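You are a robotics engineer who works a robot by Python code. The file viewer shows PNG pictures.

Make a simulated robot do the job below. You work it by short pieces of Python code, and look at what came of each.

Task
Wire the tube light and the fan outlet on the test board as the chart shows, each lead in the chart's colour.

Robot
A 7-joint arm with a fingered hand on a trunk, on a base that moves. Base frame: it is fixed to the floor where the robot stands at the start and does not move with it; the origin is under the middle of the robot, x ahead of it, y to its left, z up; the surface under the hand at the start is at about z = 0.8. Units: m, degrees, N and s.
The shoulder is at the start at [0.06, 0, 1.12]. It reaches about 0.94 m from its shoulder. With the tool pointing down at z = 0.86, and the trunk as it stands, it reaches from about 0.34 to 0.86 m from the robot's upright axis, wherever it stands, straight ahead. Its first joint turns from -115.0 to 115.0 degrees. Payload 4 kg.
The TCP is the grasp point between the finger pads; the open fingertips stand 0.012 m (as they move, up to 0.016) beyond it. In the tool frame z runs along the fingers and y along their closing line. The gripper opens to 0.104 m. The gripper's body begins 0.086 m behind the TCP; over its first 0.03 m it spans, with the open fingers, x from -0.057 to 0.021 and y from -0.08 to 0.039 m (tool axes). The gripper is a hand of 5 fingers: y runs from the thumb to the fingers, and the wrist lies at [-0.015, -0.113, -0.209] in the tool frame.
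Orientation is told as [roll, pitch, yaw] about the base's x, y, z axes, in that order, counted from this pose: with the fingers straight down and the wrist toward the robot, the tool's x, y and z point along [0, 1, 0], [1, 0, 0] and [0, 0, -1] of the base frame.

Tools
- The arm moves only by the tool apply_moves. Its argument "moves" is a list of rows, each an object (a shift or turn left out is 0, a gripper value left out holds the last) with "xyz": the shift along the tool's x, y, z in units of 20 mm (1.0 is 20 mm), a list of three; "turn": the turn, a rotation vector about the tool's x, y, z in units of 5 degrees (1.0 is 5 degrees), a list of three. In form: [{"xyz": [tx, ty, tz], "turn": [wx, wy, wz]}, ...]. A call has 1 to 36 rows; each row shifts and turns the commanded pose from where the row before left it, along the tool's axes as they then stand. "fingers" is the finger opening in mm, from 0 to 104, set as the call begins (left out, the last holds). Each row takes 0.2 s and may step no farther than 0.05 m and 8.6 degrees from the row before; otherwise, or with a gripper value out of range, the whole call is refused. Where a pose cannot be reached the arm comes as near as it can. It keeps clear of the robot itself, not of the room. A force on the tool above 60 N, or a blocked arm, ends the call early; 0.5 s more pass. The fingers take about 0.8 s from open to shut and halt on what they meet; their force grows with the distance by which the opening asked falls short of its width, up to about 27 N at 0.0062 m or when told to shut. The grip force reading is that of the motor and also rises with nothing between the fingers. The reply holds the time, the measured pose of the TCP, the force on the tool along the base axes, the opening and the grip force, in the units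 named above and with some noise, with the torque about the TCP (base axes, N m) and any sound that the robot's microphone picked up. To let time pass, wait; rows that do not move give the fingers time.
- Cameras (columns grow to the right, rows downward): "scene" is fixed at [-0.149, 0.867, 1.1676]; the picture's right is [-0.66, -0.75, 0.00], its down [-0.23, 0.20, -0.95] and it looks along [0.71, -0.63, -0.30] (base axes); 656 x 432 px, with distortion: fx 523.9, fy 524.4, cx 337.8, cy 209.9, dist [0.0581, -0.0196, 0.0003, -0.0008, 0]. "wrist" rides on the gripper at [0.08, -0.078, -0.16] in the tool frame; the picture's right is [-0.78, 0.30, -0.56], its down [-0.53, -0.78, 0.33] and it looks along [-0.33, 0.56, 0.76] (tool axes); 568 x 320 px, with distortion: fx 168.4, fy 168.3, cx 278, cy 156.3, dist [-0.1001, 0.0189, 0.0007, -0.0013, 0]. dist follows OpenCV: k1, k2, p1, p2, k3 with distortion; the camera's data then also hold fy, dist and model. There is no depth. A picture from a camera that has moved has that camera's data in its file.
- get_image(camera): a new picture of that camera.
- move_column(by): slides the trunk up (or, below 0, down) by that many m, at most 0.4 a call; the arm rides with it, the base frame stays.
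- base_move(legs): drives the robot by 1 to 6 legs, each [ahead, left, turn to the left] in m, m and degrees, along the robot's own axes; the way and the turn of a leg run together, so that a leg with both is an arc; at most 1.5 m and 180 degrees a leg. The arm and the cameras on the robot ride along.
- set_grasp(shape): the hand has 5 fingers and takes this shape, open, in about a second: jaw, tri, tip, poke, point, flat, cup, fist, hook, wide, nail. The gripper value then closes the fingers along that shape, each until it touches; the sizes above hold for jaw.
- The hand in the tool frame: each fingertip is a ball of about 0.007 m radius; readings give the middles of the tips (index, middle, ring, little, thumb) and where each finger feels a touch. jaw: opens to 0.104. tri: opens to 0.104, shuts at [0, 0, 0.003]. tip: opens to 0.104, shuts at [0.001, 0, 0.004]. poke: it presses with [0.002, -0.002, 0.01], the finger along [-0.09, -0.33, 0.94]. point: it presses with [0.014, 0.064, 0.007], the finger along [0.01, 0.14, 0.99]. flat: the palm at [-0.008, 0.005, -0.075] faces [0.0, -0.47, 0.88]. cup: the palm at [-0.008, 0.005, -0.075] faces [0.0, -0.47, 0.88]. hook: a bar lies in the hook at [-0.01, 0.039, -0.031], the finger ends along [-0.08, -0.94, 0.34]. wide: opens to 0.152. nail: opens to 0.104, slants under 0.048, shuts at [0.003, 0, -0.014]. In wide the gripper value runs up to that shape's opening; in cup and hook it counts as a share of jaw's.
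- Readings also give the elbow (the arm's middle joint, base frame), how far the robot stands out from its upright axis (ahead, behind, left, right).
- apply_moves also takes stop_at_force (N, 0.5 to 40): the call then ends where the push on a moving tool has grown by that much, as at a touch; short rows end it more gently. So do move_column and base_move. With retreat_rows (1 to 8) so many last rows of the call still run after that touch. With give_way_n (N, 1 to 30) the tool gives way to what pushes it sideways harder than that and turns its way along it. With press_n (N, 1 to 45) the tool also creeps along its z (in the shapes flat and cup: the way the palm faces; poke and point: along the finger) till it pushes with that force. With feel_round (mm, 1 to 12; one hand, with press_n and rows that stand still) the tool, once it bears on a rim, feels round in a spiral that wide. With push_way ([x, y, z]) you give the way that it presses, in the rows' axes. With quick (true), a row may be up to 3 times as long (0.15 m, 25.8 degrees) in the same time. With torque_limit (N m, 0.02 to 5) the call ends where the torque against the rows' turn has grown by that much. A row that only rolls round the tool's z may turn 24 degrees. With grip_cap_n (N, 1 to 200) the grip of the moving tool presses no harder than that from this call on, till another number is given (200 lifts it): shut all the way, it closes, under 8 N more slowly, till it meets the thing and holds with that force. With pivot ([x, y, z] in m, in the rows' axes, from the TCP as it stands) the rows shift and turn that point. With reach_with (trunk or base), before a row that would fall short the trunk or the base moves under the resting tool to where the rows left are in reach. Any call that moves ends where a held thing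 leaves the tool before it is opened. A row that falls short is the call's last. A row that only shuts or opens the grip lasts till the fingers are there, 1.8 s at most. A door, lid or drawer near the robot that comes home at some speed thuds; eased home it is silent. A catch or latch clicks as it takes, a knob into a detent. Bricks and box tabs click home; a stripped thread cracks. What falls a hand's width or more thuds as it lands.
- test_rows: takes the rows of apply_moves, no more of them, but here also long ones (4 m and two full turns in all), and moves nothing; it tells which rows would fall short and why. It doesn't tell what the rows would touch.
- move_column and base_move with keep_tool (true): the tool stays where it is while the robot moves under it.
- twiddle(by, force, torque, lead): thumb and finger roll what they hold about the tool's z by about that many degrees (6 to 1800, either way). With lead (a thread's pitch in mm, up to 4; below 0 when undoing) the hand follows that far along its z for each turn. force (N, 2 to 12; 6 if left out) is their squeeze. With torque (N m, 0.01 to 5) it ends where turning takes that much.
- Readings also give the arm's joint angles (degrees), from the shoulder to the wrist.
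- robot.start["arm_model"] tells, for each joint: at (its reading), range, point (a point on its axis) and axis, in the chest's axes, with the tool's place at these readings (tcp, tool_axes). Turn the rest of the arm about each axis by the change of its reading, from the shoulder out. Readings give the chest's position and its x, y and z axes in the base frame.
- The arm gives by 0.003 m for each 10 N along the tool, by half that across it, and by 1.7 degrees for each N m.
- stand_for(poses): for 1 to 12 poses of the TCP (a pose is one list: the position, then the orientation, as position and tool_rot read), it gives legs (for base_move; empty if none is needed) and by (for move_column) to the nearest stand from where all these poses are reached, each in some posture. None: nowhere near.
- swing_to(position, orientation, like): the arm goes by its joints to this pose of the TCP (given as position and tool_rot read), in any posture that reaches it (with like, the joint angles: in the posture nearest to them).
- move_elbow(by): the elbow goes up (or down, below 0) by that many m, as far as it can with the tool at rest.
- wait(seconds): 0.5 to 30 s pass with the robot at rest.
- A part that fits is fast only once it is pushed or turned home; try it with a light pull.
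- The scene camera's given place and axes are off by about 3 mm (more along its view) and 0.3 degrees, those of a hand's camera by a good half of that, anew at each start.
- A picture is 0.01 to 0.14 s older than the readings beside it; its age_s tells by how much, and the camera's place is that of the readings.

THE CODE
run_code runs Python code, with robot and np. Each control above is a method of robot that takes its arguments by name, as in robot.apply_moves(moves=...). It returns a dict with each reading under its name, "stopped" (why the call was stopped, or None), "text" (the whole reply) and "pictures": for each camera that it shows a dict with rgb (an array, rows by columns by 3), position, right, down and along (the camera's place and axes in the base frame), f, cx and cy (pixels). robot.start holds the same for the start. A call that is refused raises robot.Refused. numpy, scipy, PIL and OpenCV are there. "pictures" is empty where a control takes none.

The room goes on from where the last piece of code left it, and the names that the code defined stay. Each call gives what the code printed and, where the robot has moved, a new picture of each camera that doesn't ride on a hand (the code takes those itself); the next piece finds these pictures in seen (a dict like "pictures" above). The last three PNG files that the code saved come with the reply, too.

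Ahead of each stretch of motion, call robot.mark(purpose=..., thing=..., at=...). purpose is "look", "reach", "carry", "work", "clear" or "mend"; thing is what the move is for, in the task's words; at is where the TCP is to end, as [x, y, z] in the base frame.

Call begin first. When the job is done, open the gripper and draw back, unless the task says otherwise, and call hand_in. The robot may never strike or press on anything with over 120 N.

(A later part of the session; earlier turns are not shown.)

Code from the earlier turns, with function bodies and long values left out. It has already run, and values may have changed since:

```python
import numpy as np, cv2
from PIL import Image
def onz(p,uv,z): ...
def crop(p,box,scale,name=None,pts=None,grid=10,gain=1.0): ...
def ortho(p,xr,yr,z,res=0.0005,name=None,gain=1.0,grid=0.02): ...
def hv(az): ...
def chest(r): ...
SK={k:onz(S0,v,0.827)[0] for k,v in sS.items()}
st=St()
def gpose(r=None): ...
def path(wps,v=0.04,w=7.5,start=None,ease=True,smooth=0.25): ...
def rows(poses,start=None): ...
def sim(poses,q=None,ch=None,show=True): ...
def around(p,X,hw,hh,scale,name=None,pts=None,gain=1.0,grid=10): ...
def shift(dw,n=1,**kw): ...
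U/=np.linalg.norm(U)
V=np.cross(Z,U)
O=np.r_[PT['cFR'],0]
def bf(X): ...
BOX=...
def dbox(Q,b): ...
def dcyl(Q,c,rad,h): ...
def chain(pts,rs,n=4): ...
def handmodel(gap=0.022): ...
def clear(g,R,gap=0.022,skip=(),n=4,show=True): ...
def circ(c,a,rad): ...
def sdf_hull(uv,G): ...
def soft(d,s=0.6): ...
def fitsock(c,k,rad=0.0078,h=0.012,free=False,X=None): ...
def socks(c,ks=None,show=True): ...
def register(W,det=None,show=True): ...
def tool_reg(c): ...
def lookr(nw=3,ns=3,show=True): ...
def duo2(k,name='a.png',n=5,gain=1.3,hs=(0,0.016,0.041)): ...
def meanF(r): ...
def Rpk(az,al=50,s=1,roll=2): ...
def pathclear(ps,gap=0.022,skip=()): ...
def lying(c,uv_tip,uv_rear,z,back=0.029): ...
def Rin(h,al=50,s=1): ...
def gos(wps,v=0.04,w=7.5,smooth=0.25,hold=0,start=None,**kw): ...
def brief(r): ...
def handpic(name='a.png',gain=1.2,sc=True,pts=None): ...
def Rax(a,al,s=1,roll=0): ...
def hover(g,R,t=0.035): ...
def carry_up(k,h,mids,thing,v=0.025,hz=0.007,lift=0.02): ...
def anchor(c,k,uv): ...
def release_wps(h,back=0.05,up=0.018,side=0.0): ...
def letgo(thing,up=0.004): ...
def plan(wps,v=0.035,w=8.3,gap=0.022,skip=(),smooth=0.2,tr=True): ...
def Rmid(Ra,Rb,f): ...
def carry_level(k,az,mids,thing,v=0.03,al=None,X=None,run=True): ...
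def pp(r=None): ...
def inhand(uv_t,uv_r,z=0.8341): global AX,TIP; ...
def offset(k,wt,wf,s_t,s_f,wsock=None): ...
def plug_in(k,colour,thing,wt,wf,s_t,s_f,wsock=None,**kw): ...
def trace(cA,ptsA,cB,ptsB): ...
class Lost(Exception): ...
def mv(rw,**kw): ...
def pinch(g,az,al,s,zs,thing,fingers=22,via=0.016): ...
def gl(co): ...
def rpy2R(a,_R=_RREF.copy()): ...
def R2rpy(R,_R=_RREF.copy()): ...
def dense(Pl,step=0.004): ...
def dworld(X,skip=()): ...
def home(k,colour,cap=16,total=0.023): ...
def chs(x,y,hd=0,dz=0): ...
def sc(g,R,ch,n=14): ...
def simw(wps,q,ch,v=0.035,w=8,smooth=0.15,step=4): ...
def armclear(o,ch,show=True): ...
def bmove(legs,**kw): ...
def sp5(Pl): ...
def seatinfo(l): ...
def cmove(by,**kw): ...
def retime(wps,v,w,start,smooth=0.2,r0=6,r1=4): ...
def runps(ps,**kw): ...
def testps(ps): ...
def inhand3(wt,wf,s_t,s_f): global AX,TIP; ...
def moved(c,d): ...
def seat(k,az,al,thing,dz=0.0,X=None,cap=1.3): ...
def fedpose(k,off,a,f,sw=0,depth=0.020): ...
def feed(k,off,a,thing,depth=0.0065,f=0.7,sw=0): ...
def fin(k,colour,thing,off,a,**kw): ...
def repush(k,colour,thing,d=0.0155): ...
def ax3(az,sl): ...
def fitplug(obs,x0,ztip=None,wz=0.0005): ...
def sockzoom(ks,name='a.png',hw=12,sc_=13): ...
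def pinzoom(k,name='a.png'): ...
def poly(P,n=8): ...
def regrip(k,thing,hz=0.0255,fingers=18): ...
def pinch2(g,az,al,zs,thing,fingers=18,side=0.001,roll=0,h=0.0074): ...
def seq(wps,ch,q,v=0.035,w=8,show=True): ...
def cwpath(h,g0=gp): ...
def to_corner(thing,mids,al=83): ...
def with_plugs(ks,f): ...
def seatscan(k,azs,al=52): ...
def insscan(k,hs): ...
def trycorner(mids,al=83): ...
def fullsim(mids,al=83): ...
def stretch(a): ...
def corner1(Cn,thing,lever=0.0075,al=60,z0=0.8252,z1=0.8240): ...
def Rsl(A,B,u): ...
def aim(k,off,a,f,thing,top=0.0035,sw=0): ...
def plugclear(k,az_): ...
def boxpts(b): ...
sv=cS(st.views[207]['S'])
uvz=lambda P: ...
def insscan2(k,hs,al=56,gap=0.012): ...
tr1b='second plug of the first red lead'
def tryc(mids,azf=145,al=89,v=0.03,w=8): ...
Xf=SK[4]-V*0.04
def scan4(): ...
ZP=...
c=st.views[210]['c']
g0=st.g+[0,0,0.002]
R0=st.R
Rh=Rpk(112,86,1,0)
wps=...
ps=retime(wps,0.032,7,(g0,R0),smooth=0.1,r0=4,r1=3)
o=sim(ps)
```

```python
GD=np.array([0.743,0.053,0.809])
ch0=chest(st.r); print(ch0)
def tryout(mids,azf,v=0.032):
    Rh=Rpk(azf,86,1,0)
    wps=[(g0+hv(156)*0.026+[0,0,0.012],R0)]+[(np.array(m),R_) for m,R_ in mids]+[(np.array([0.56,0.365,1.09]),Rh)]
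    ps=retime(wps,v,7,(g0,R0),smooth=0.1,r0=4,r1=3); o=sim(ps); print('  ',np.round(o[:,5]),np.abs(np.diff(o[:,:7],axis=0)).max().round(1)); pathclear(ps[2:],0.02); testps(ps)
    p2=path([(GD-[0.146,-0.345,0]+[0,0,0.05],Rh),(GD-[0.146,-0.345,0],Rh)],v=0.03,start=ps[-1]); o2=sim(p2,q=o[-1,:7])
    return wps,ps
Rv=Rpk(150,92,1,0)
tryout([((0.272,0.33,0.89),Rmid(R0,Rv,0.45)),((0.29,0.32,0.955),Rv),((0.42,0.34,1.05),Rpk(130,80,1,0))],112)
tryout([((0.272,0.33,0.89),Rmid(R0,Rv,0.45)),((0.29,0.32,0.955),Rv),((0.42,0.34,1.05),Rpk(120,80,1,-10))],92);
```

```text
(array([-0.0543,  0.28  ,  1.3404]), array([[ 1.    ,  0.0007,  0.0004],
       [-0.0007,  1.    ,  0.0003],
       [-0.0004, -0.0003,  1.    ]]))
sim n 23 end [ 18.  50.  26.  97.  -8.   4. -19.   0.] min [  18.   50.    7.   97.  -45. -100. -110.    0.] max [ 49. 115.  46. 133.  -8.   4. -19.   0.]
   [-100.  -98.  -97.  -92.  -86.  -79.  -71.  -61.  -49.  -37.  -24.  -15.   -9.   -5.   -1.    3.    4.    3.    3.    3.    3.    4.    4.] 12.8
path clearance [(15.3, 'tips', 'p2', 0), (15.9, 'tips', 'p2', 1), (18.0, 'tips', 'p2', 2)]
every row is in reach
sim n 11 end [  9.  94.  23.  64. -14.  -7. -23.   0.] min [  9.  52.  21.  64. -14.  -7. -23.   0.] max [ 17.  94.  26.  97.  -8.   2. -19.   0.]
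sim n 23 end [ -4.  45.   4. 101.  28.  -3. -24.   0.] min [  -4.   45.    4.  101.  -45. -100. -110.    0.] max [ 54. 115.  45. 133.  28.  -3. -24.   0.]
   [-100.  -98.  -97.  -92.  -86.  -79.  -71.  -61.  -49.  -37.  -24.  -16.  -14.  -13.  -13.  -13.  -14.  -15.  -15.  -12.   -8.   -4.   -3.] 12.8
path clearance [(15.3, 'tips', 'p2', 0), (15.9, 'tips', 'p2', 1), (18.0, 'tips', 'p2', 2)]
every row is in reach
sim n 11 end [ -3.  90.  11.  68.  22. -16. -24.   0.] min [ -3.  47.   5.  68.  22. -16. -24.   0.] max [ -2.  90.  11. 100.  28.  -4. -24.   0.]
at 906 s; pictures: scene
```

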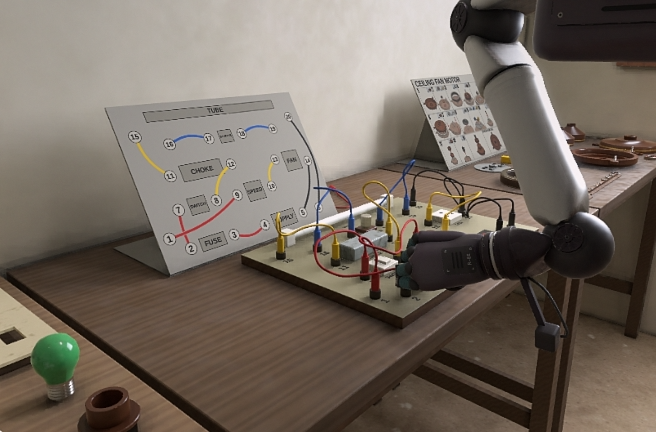

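```python
tr3='third red lead'; tr3a='first plug of the third red lead'; tr3b='second plug of the third red lead'
Rt=Rpk(94,84,1,-8)
wps=[(g0+hv(156)*0.027+[0,0,0.012],R0),(np.array([0.27,0.332,0.895]),Rmid(R0,Rv,0.45)),(np.array([0.287,0.32,0.962]),Rv),(np.array([0.42,0.34,1.05]),Rpk(120,80,1,-10)),(np.array([0.56,0.365,1.085]),Rt)]
ps=retime(wps,0.032,7,(g0,R0),smooth=0.1,r0=4,r1=3); o=sim(ps); pathclear(ps[2:],0.02)
if testps(ps):
    robot.mark(purpose='clear',thing=tr1b,at=[float(x) for x in wps[0][0]])
    mv(shift([0,0,0.005],1),fingers=17)
    st.g=g0
    robot.mark(purpose='reach',thing=tr3,at=[0.706,0.02,1.085])
    runps(ps); lookr(4,4)
    Image.fromarray(np.clip(st.c['rgb'],0,255).astype(np.uint8)).resize((1136,640)).save('c.png')
    Image.fromarray(crop(st.s,(300,160,540,320),5,None,gain=1.2,grid=10)).save('b.png')
```

```text
sim n 23 end [ 14.  49.  24. 106.  21. -18. -31.   0.] min [  14.   49.    7.  106.  -45. -100. -110.    0.] max [ 54. 115.  46. 134.  21. -12. -30.   0.]
path clearance [(16.1, 'tips', 'p2', 0), (17.4, 'tips', 'p2', 1), (20.8, 'tips', 'p2', 2)]
every row is in reach
t 907.3 G [0.3026 0.3231 0.8423] F [ 0.1  0.6 -0.2] grip 0.1 d 31.9  q [20, 113, 6, 111, -36, -102, -99]   
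t 912.4 G [0.5618 0.3675 1.0848] F [0.7 0.5 0.1] grip 0.0 d 32.7  q [7, 47, 15, 106, 11, -16, -14]   
register: few sockets []
view 245 G(reg) [0.5635 0.3697 1.0825] [ 6.  -7.6  4.1] reading-reg [-1.7 -2.2  2.3]
at 912 s; pictures: scene, c.png, b.png
```

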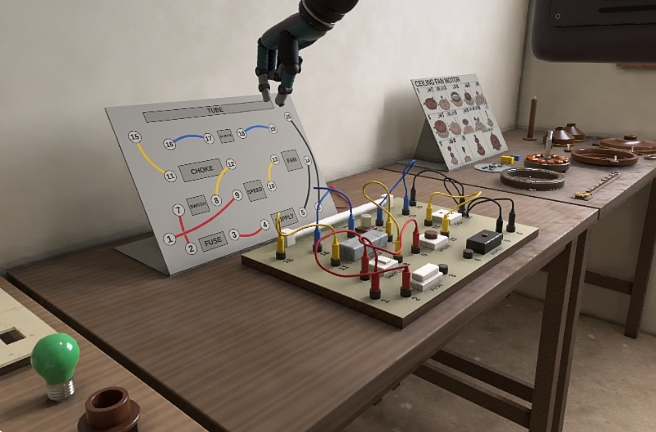

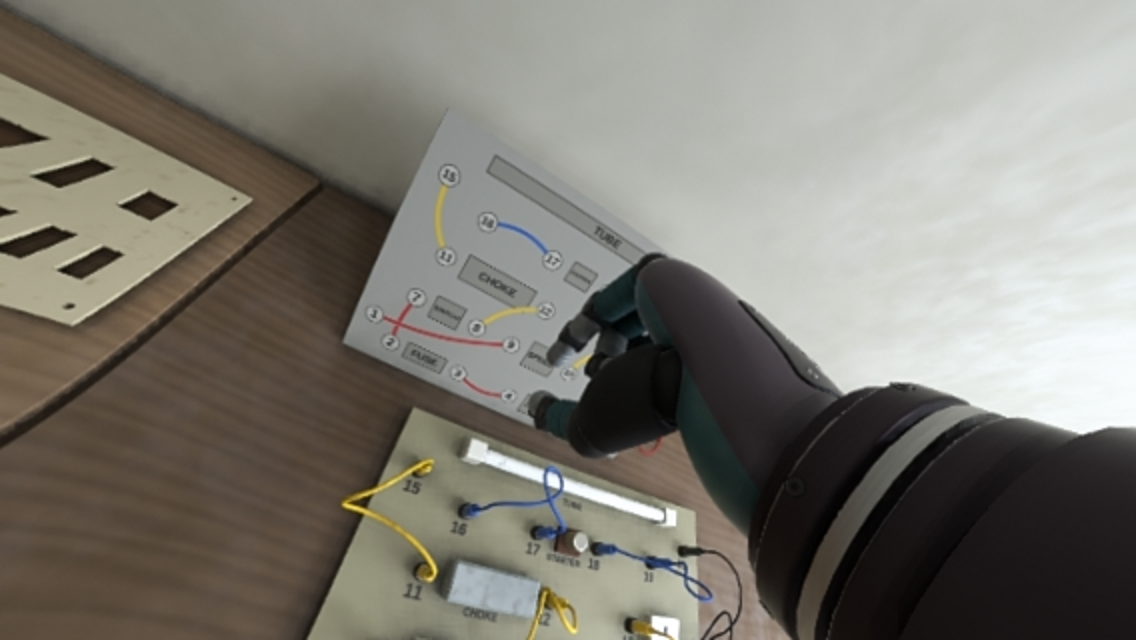

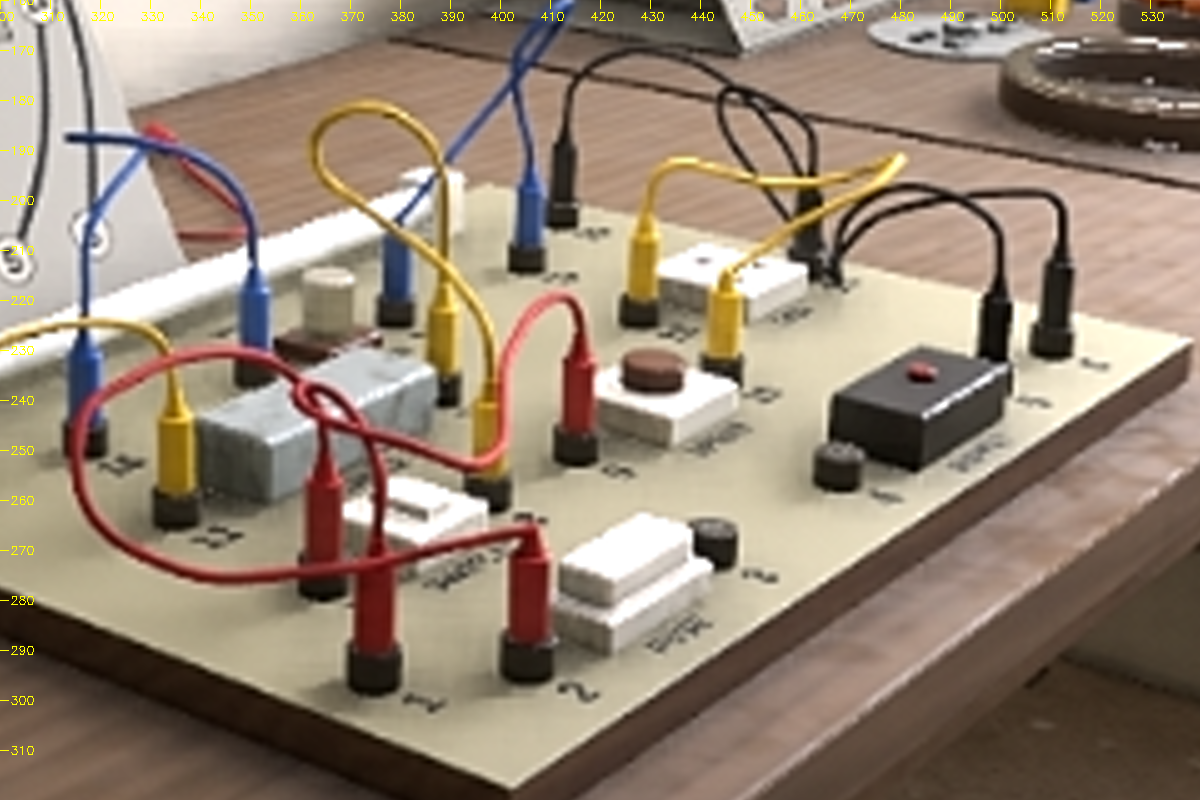

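```python
r=bmove([[0.145,-0.344,0]]); lookr(4,2)
Image.fromarray(np.clip(st.c['rgb'],0,255).astype(np.uint8)).resize((1136,640)).save('c.png')
Rh=Rpk(94,86,1,0); gh=GD+[-0.012,0.008,0.05]
ps=retime([(np.array([0.72,0.04,0.95]),Rpk(94,85,1,-5)),(gh,Rh)],0.032,7,(st.g,st.R),smooth=0.1,r0=3,r1=3); o=sim(ps); print(np.round(o[:,5])); pathclear(ps,0.006); testps(ps)
```

```text
t 915.2 G [0.7052 0.0135 1.0838] F [ 0.  -0.1  0. ] grip 0.1 d 32.7  q [6, 47, 15, 106, 11, -16, -15]   
[0.0861, -0.0715, -0.4] [0.0905, -0.0696, 1.3395] None
register: few sockets []
view 246 G(reg) [0.706  0.0153 1.0822] [ 5.7 -7.6  3.7] reading-reg [-0.7 -1.9  1.6]
sim n 11 end [ -6.  81.   8.  77.  17. -16. -17.   0.] min [ -6.  48.   8.  77.  11. -22. -17.   0.] max [  6.  81.  15. 105.  17. -16. -15.   0.]
[-17. -18. -19. -20. -22. -22. -21. -19. -18. -16. -16.]
path clearance [(46.2, 'index', 'chart', 10), (47.3, 'index', 'chart', 9), (51.5, 'index', 'chart', 8)]
every row is in reach
at 915 s; pictures: scene, c.png
```

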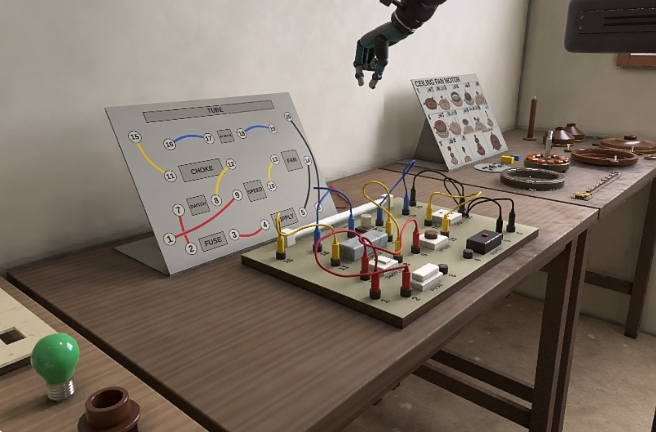

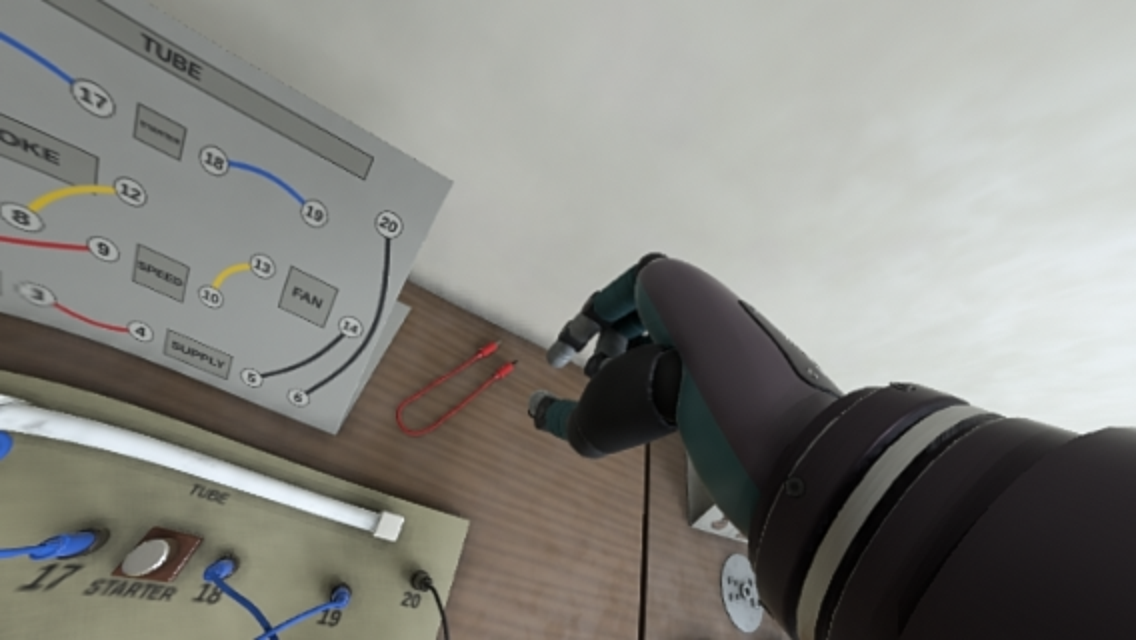

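```python
ZP2=onz(st.c,np.array([(500,340),(477,357),(440,381),(408,399),(398,413),(401,428),(414,434),(432,428),(465,402),(497,376),(517,362)])/2-0.25,0.802); print(ZP2.round(3))
print('corner',onz(st.c,np.array([(468,521)])/2-0.25,0.816),'chart corner',onz(st.c,np.array([(336,434)])/2-0.25,0.80))
Image.fromarray(ortho(st.c,(0.62,0.92),(-0.08,0.16),0.802,res=0.0004,gain=1.1)).save('a.png')
```

```text
[[ 0.901  0.011  0.802]
 [ 0.854  0.029  0.802]
 [ 0.794  0.056  0.802]
 [ 0.752  0.078  0.802]
 [ 0.731  0.079  0.802]
 [ 0.718  0.066  0.802]
 [ 0.719  0.05   0.802]
 [ 0.735  0.034  0.802]
 [ 0.786  0.013  0.802]
 [ 0.844 -0.01   0.802]
 [ 0.883 -0.029  0.802]]
corner [[ 0.6581 -0.051   0.816 ]] chart corner [[0.6791 0.1233 0.8   ]]
at 915 s; pictures: a.png
```

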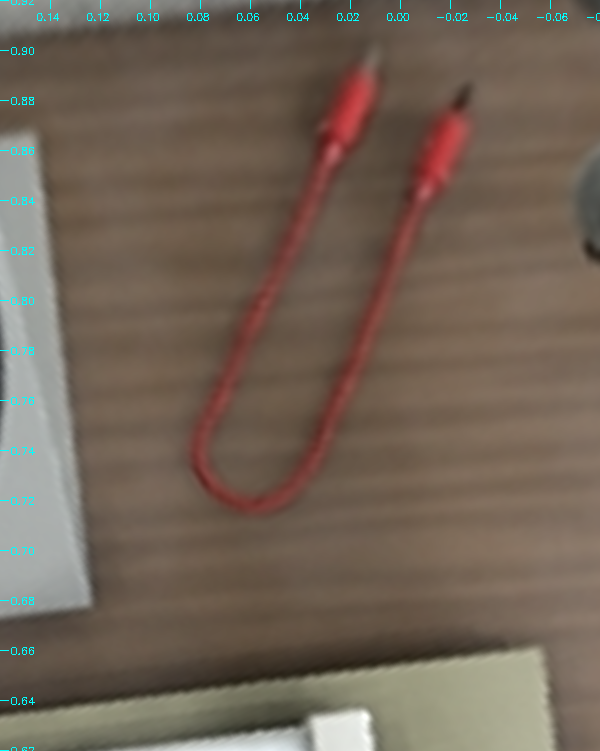

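```python
GD=np.array([0.745,0.055,0.8095]); Rh=Rpk(94,86,1,0)
ps=retime([(np.array([0.725,0.04,0.95]),Rpk(94,85,1,-5)),(GD+[0,0,0.04],Rh),(GD+[0,0,0.006],Rh)],0.032,7,(st.g,st.R),smooth=0.06,r0=3,r1=5); o=sim(ps); pathclear(ps,0.006)
if testps(ps):
    robot.mark(purpose='reach',thing=tr3+', into its bend',at=[float(x) for x in GD])
    runps(ps,fingers=4); lookr(3,0)
    Image.fromarray(around(st.c,st.g,70,50,8,gain=1.3)).save('a.png')
dr=[(np.array([0.730,0.030,0.809]),Rh),(np.array([0.716,-0.03,0.809]),Rpk(92,86,1,0)),(np.array([0.702,-0.10,0.809]),Rpk(86,86,1,0)),(np.array([0.62,-0.205,0.809]),Rpk(72,86,1,0)),(np.array([0.53,-0.268,0.809]),Rpk(60,86,1,0))]
pd_=retime(dr,0.016,4,(GD-[0,0,0.0005],Rh),smooth=0.5,r0=3,r1=3); o=sim(pd_); print(np.round(o[:,5]))
best=[]
for g_,R_ in pd_: best.append([x for x in clear(g_,R_,0.006,show=False) if x[2]!='table'][0])
print(sorted(best)[:3])
```

```text
sim n 13 end [ -5.  89.   8.  68.  16. -14. -17.   0.] min [ -5.  48.   8.  68.  11. -21. -17.   0.] max [  6.  89.  15. 105.  16. -14. -15.   0.]
path clearance [(20.8, 'index', 'table', 12), (23.8, 'index', 'table', 11), (32.9, 'index', 'table', 10)]
every row is in reach
t 918.1 G [0.7441 0.0549 0.8159] F [0.2 1.4 0.3] grip 0.0 d 18.6  q [-5, 87, 8, 70, 14, -15, -15]   
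register: few sockets []
view 247 G(reg) [0.7454 0.0546 0.8152] [ 4.1 -0.2  4. ] reading-reg [-1.3  0.3  0.7]
sim n 29 end [ 40.  84.   8. 102.  -4. -42.  -7.   0.] min [ -5.  84.   8.  69.  -4. -42. -16.   0.] max [ 40.  88.  13. 102.  14. -15.  -7.   0.]
[-15. -15. -17. -18. -18. -19. -19. -20. -20. -21. -21. -22. -23. -25. -26. -27. -28. -30. -31. -32. -33. -34. -36. -37. -39. -40. -41. -42. -42.]
[(24.6, 'thumb', 'board'), (26.9, 'thumb', 'board'), (28.3, 'thumb', 'board')]
at 918 s; pictures: scene, a.png
```

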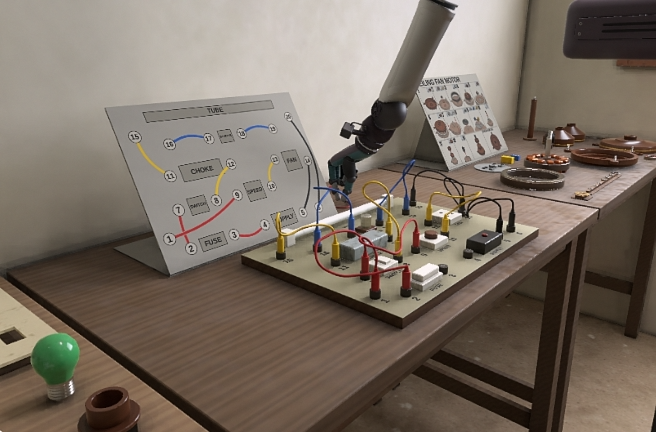

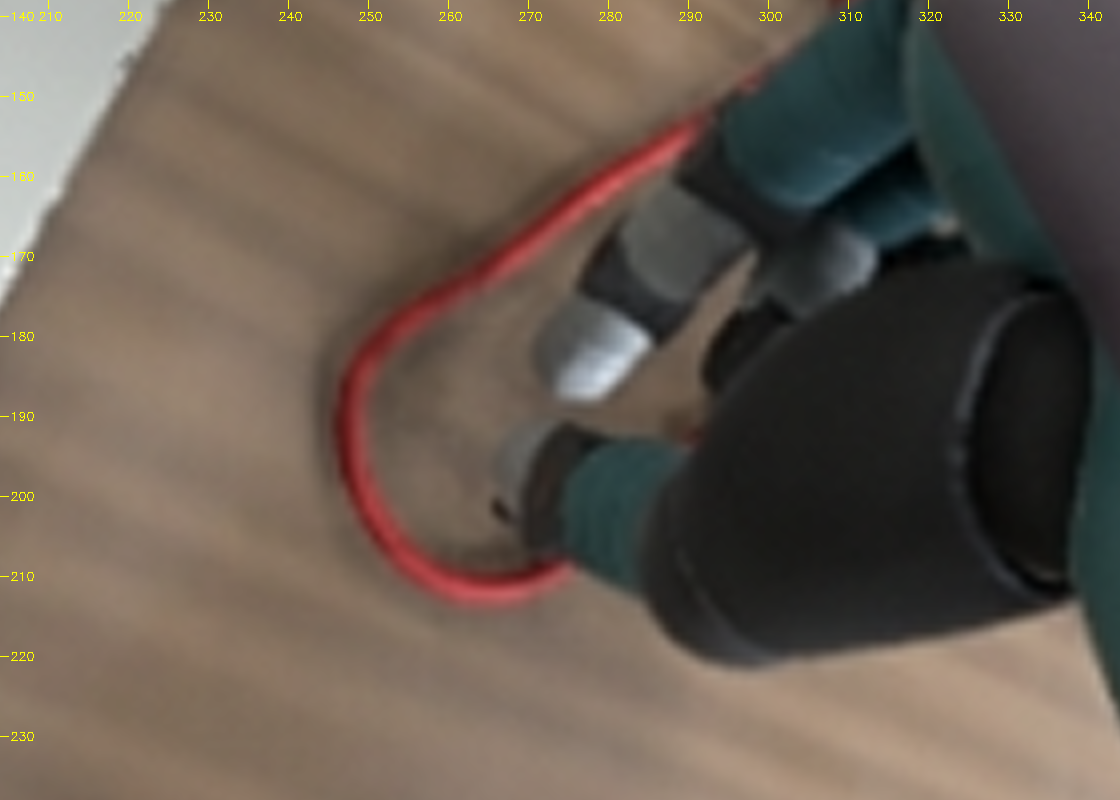

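```python
robot.mark(purpose='carry',thing=tr3+', slide it forward by its bend',at=[0.53,-0.268,0.809])
gos([(np.array([0.745,0.055,0.809]),Rh)],v=0.004)
r=mv(rows(pd_,start=(st.g,st.R)),press_n=2); print(r['text'][:200])
st.g,st.R=gpose(); lookr(4,2)
Image.fromarray(np.clip(st.c['rgb'],0,255).astype(np.uint8)).resize((1136,640)).save('c.png')
Image.fromarray(ortho(st.c,(0.46,0.80),(-0.34,-0.02),0.803,res=0.0005,gain=1.1)).save('a.png')
```

```text
t 919.2 G [0.7433 0.0553 0.8112] F [-0.7 -0.6 -0.6] grip 0.0 d 18.6  q [-6, 88, 7, 69, 15, -14, -15]   
t 925.5 G [ 0.5296 -0.2689  0.8084] F [2.  0.7 3.3] grip 0.1 d 18.6 touch T q [39, 84, 7, 102, -5, -42, -5]   
t: 925.5
position: [0.5285, -0.2692, 0.8121]
tool_rot: [4.1, -0.2, -29.8]
wrist_force: [2.0, 0.7, 3.3]
wrist_torque: [-0.02, -0.04, 0.04]
finger_gap: 0.0044
grasp_force: 0.1
shape: tip
fingertips: [[0
register: few sockets []
view 248 G(reg) [ 0.5309 -0.2681  0.8074] [  4.1  -0.3 -29.8] reading-reg [-1.3 -0.9  1. ]
at 926 s; pictures: scene, c.png, a.png
```

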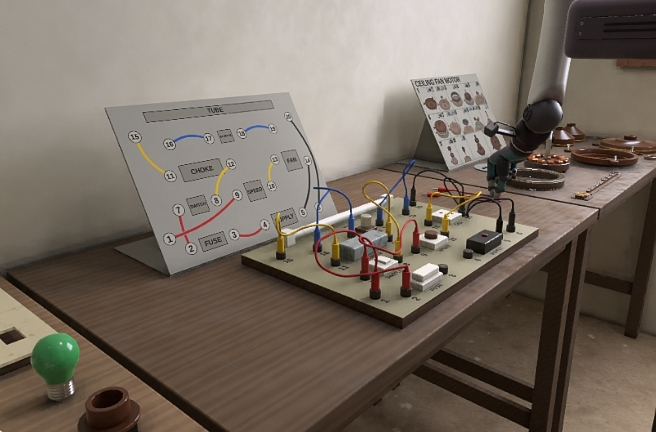

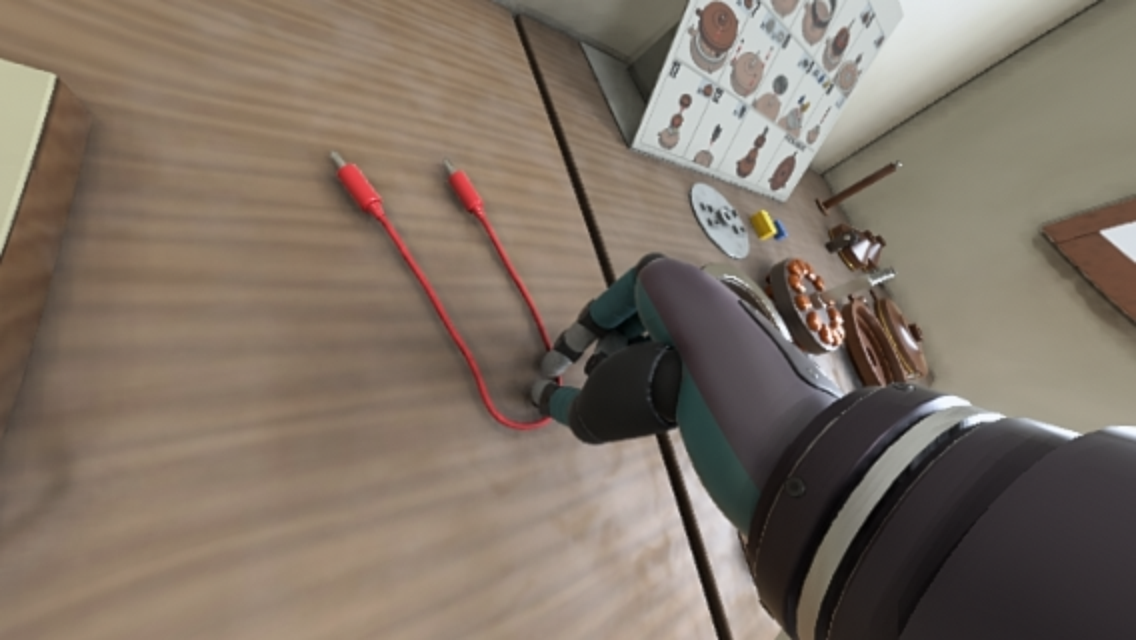

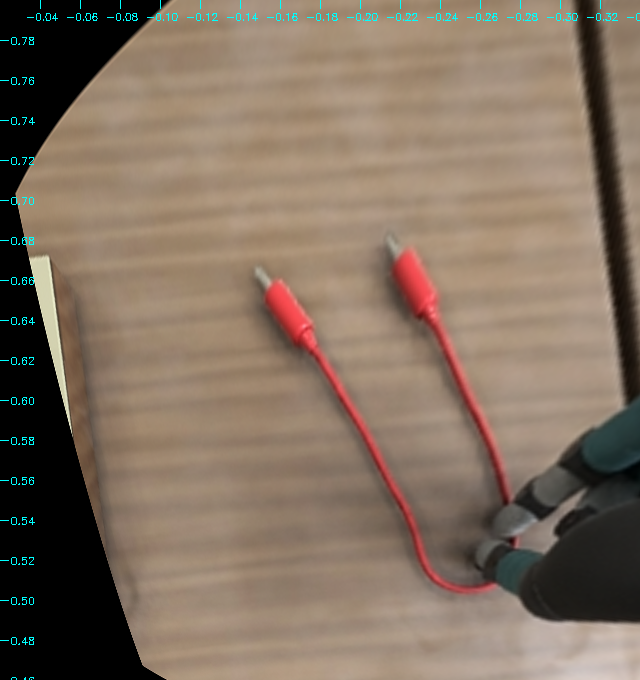

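```python
g,az=lying(st.c,(166.2,75.7),(184.8,100.2),0.8062,back=0.032)
Rh=Rpk(az,83,1,0); gh=hover(g+[0,0,.002],Rh,0.035)
ps=retime([(st.g+[0.006,0.005,0.028],st.R),(gh+[-0.03,-0.025,0.008],Rmid(st.R,Rh,0.75)),(gh,Rh)],0.022,6,(st.g,st.R),smooth=0.1,r0=3,r1=3); o=sim(ps); pathclear(ps[2:],0.018)
robot.mark(purpose='reach',thing=tr3a,at=[float(x) for x in gh])
rw=rows(ps,start=(st.g,st.R)); mv(rw[:3]); mv(rw[3:],fingers=18); st.g,st.R=ps[-1]
lookr(4,2); Image.fromarray(around(st.c,g,45,32,12,gain=1.1)).save('a.png')
```

```text
az 35.9 len 37.4 pinch [ 0.6383 -0.1664  0.8062]
sim n 12 end [ 14.  81.  14.  93.  50. -42. -11.   0.] min [ 14.  79.   7.  93.  -5. -43. -11.   0.] max [ 39.  84.  14. 105.  50. -42.  -5.   0.]
path clearance [(37.1, 'index', 'table', 0), (43.3, 'index', 'table', 1), (44.9, 'index', 'table', 9)]
t 927.3 G [ 0.5377 -0.2601  0.8313] F [-0.3  0.1 -0.2] grip 0.0 d 18.6  q [37, 81, 7, 105, -1, -42, -5]   
t 929.4 G [ 0.6382 -0.151   0.8369] F [-1.3 -0.5 -0.5] grip 0.1 d 30.7  q [13, 81, 13, 93, 51, -41, -11]   
register: few sockets []
view 249 G(reg) [ 0.64   -0.1497  0.8379] [  6.4   0.3 -54.3] reading-reg [-1.8 -1.3 -1. ]
at 929 s; pictures: scene, a.png
```

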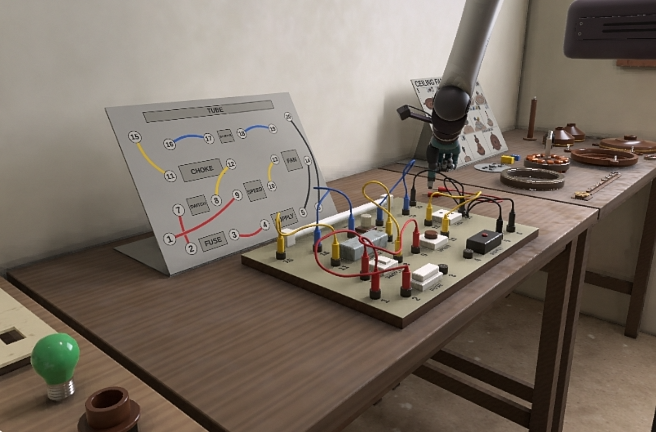

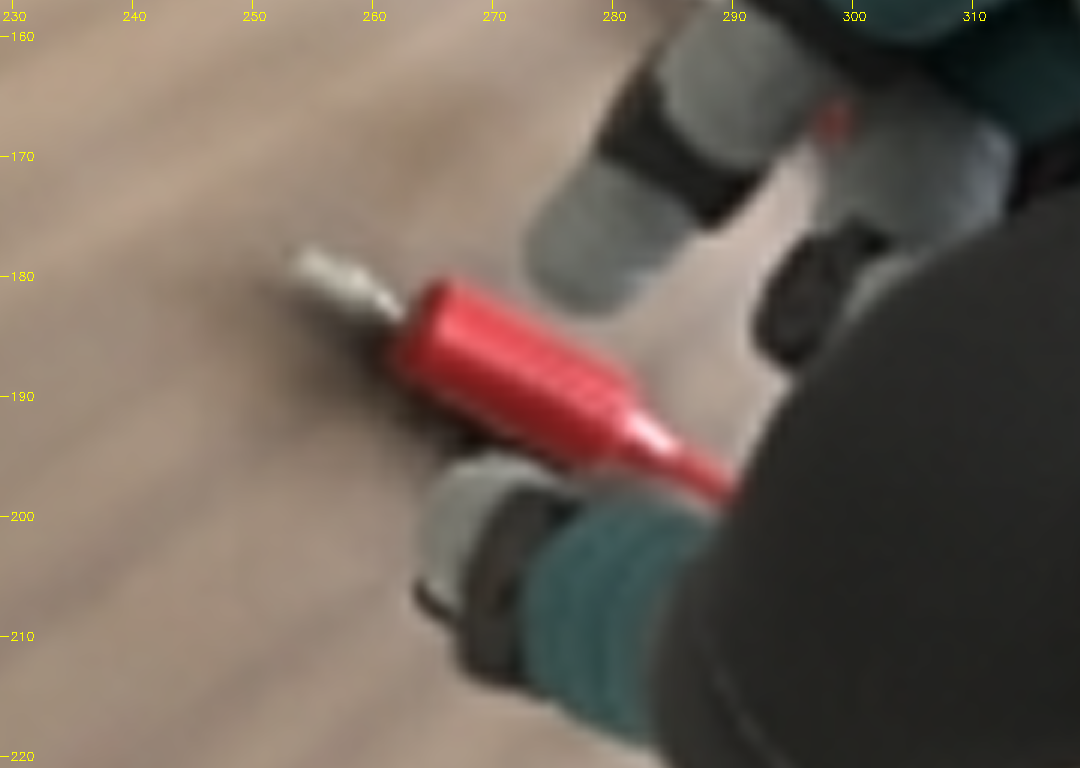

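```python
g,az=lying(st.c,(253.3,178.5),(279.8,192.3),0.8062,back=0.032)
r=pinch2(g,az,83,0.7998,tr3a,fingers=18,side=0.0005,h=0.0068)
lookr(4,2); handpic(sc=False); print(st.r['fingertips'],st.r['touch'])
X8=np.array([0.6605,-0.0535,0.816])+hv(142.3)*0.008; Rs=Rpk(142.3,83)
def tryk(mids):
    wps=[(st.g+[0,0,0.015],st.R)]+[(np.array(m),Rpk(a,83,1,ro)) for m,a,ro in mids]+[(X8+[0.0,-0.004,0.027],Rs),(X8+[0,0,0.018],Rs)]
    ps=path(wps,v=0.02,w=7.5,start=(st.g,st.R),smooth=0.1); o=sim(ps); print('  ',np.round(o[:,5]),np.abs(np.diff(o[:,:7],axis=0)).max().round(1)); return wps,ps
tryk([((0.625,-0.155,0.832),60,-4),((0.615,-0.135,0.838),100,-9),((0.635,-0.09,0.847),132,-5)])
tryk([((0.61,-0.16,0.83),60,-3),((0.585,-0.145,0.834),100,-6),((0.60,-0.115,0.842),130,-4),((0.635,-0.08,0.847),140,0)]);
```

```text
az 36.0 len 41.8 pinch [ 0.6377 -0.1669  0.8062]
t 930.6 G [ 0.6376 -0.1688  0.8083] F [-0.3  1.6  3.7] grip 0.1 d 30.7 touch T q [15, 86, 12, 89, 46, -41, -8]   
t 932.3 G [ 0.6373 -0.1685  0.8086] F [-0.7  0.9  5.5] grip 5.2 d 21.0 touch IT q [15, 85, 12, 89, 46, -41, -8]   
932.3 touch dz [np.float64(-1.7), np.float64(-4.0)] d 21.0 gap 0.0033 F 5.52 grip 5.2 Gz 0.8086
pp [ 0.0009 -0.0007  0.0037]
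register: few sockets []
view 250 G(reg) [ 0.6373 -0.1685  0.8076] [  7.1   0.  -54.3] reading-reg [ 0. -0.  1.]
[[0.0014, 0.0095, 0.0041], [-0.0089, -0.0023, -0.0537], [-0.0244, -0.0065, -0.0624], [-0.0362, -0.0066, -0.0667], [0.0004, -0.0115, 0.0033]] [[0.0006, 0.0054, 0.0057], None, None, None, [-0.0024, -0.0092, 0.007]]
sim n 17 end [  12.   84.    3.   74. -109.  -33.   52.    0.] min [  12.   82.    3.   74. -109.  -44.   -9.    0.] max [ 33.  84.  16.  99.  46. -26.  52.   0.]
   [-41. -41. -42. -43. -44. -43. -42. -41. -40. -37. -33. -28. -26. -28. -30. -32. -33.] 16.1
sim n 19 end [  12.   84.    2.   74. -108.  -34.   52.    0.] min [  12.   81.    2.   74. -108.  -44.   -9.    0.] max [ 36.  84.  14. 101.  46. -27.  52.   0.]
   [-41. -41. -42. -43. -44. -43. -42. -41. -39. -37. -33. -29. -27. -28. -30. -32. -33. -34. -34.] 14.9
at 932 s; pictures: scene, a.png
```

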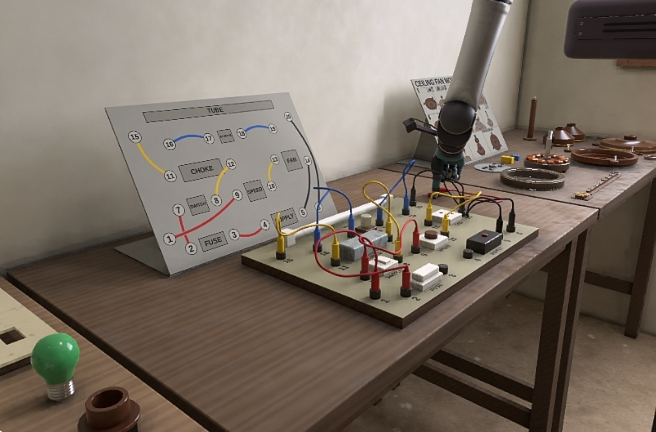

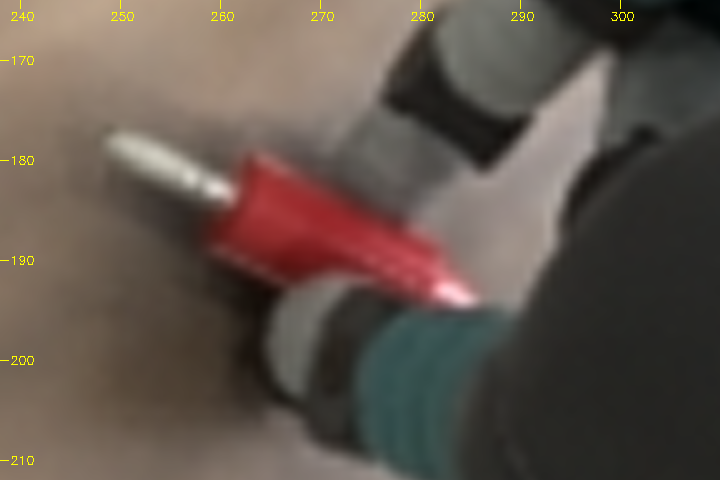

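```python
wps,ps=tryk([((0.625,-0.155,0.832),60,-4),((0.615,-0.135,0.838),100,-9),((0.635,-0.09,0.847),132,-5)]); pathclear(ps[1:],0.012)
if testps(ps):
    robot.mark(purpose='carry',thing=tr3a+' to the corner of the board, to seat it',at=[float(X8[0]),float(X8[1]),0.834])
    gos([(st.g+[0,0,0.013],st.R)],v=0.006)
    gos(wps,v=0.02,w=7.5,smooth=0.1); lookr(5,2); seatinfo(st.r); print(pp())
    Image.fromarray(around(st.c,st.g,45,32,12,gain=1.0)).save('a.png')
```

```text
sim n 17 end [  12.   84.    3.   74. -109.  -33.   52.    0.] min [  12.   82.    3.   74. -109.  -44.   -9.    0.] max [ 33.  84.  16.  99.  46. -26.  52.   0.]
   [-41. -41. -42. -43. -44. -43. -42. -41. -40. -37. -33. -28. -26. -28. -30. -32. -33.] 16.1
path clearance [(24.6, 'index', 'board', 15), (31.1, 'index', 'table', 0), (31.4, 'index', 'board', 14)]
every row is in reach
t 933.5 G [ 0.636  -0.1701  0.8198] F [-0.6 -0.3  0. ] grip 5.0 d 21.0 touch IT q [15, 84, 12, 91, 46, -41, -9]   
t 937.2 G [ 0.651  -0.0488  0.8335] F [ 0.  -0.3  0.5] grip 4.1 d 20.1 touch IT q [13, 83, 3, 75, -108, -33, 51]   
register: few sockets []
view 251 G(reg) [ 0.652  -0.0485  0.8325] [ 6.9  2.  52.3] reading-reg [-1.1 -0.3  1. ]
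937.2 touch dz [np.float64(-2.1), np.float64(-1.9)] d 20.1 gap 0.0033 F 0.5 grip 4.1 Gz 0.8335
[ 0.0007 -0.0003  0.0036]
at 937 s; pictures: scene, a.png
```

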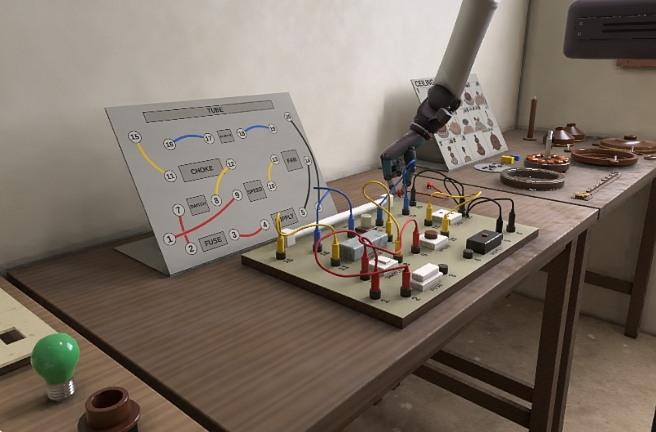

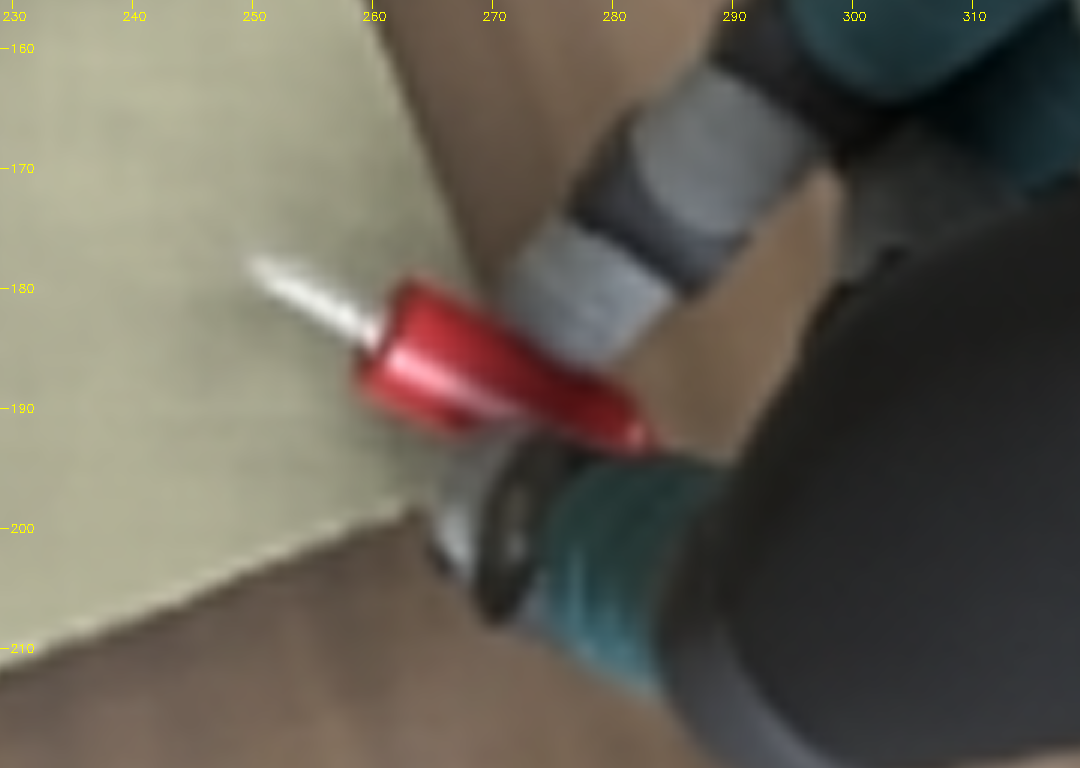

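```python
Cn=onz(st.c,[(275.0,194.0)],0.816)[0]; print('corner',Cn)
corner1(Cn+hv(52.3)*0.0014,tr3a,lever=0.0078,al=60,z0=0.8260,z1=0.8239)
```

```text
corner [ 0.6597 -0.0541  0.816 ]
t 938.5 G [ 0.6535 -0.0478  0.8273] F [0.  0.5 2.6] grip 5.2 d 20.1 touch IT q [12, 84, 3, 74, -108, -33, 51]   
t 940.1 G [ 0.6565 -0.0495  0.8257] F [0.4 0.5 3.3] grip 1.0 d 21.1 touch IT q [11, 97, -7, 48, -119, -63, 84]   
register: few sockets []
view 252 G(reg) [ 0.6556 -0.0465  0.8252] [29.9  1.8 52.4] reading-reg [ 0.9 -2.9  0.6]
pp [ 0.0008 -0.0007  0.0037]
940.1 touch dz [np.float64(0.0), np.float64(-1.4)] d 21.1 gap 0.0047 F 3.32 grip 1.0 Gz 0.8257
[0.0014, 0.0095, 0.0041] [0.0001, -0.0116, 0.0032]
at 940 s; pictures: scene, a.png
```

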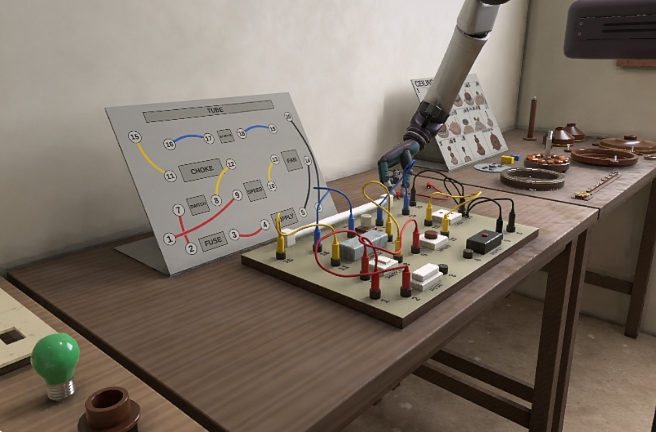

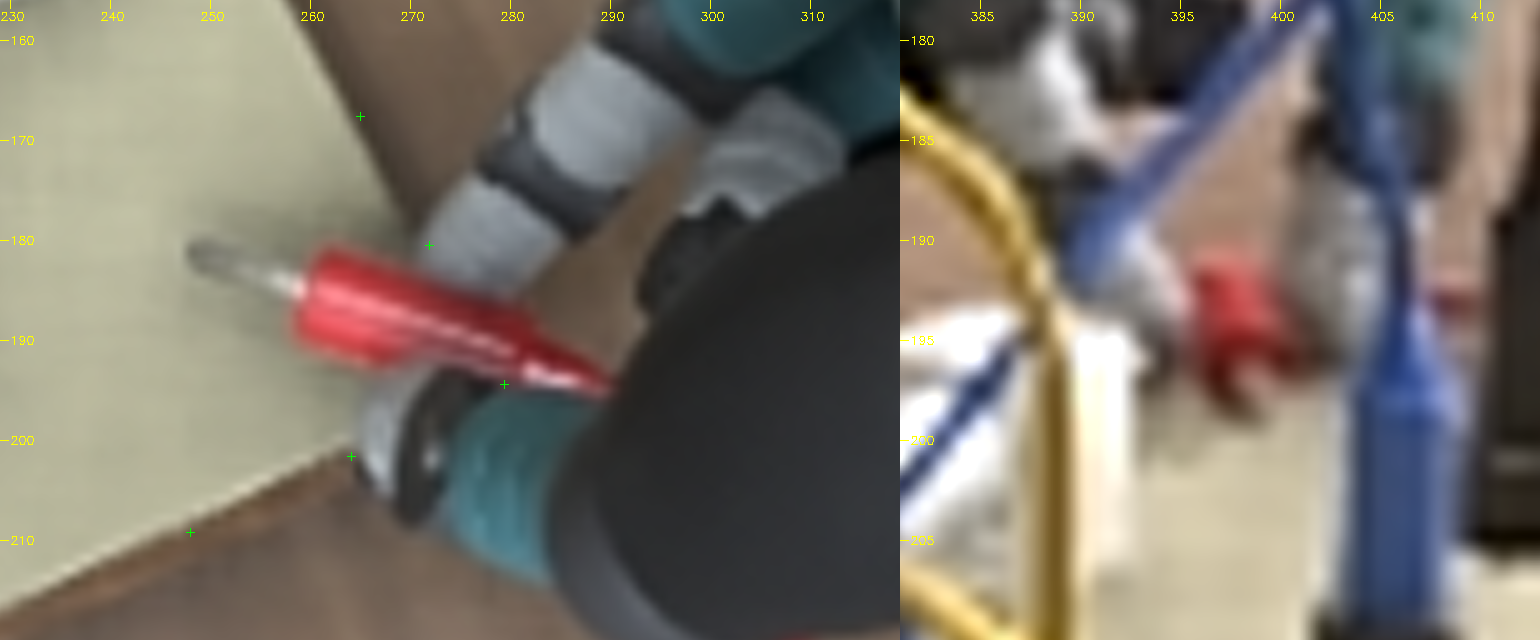

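```python
Cn=onz(st.c,[(279.6,192.8)],0.816+(st.g[2]-0.8239))[0]; Pm=st.p+st.R@pp(); lev=(Pm-Cn)@hv(142.3); side=(Pm-Cn)@hv(52.3); print('corner',Cn,'lever',lev,'side',side)
d=-hv(52.3)*np.clip(side,-0.002,0.002)*0.8-hv(142.3)*np.clip(lev-0.0058,0,0.003)+[0,0,-0.0004]
gos([(st.g+d,Rpk(142.3,52))],v=0.001,w=3,hold=2)
st.hold.update(al=52)
lookr(5,3); print('pp',pp()); seatinfo(st.r); print(st.r['fingertips'][0],st.r['fingertips'][4])
a=around(st.c,st.g,45,32,10,gain=1.0); b=around(st.s,st.g,16,16,20,gain=1.3,grid=5)
Image.fromarray(np.hstack([a,b])).save('a.png')
```

```text
corner [ 0.6612 -0.0515  0.8173] lever 0.007677835557178912 side -0.0010215295390802526
t 941.5 G [ 0.6561 -0.0483  0.8237] F [-0.6 -0.4  2.5] grip 1.6 d 21.8 touch IT q [12, 104, -8, 34, -121, -73, 95]   
register: few sockets [3]
reg n 1 rot [0.   0.04 0.01] mm [ 0.1 -0.   0.1] med res 0.01
view 253 G(reg) [ 0.657  -0.049   0.8233] [37.9  2.1 52.8] reading-reg [-0.9  0.6  0.4]
pp [ 0.0004 -0.0011  0.004 ]
941.5 touch dz [np.float64(-0.3), np.float64(0.3)] d 21.8 gap 0.0047 F 2.48 grip 1.6 Gz 0.8237
[0.0014, 0.0095, 0.0041] [-0.0005, -0.0123, 0.004]
at 941 s; pictures: scene, a.png
```

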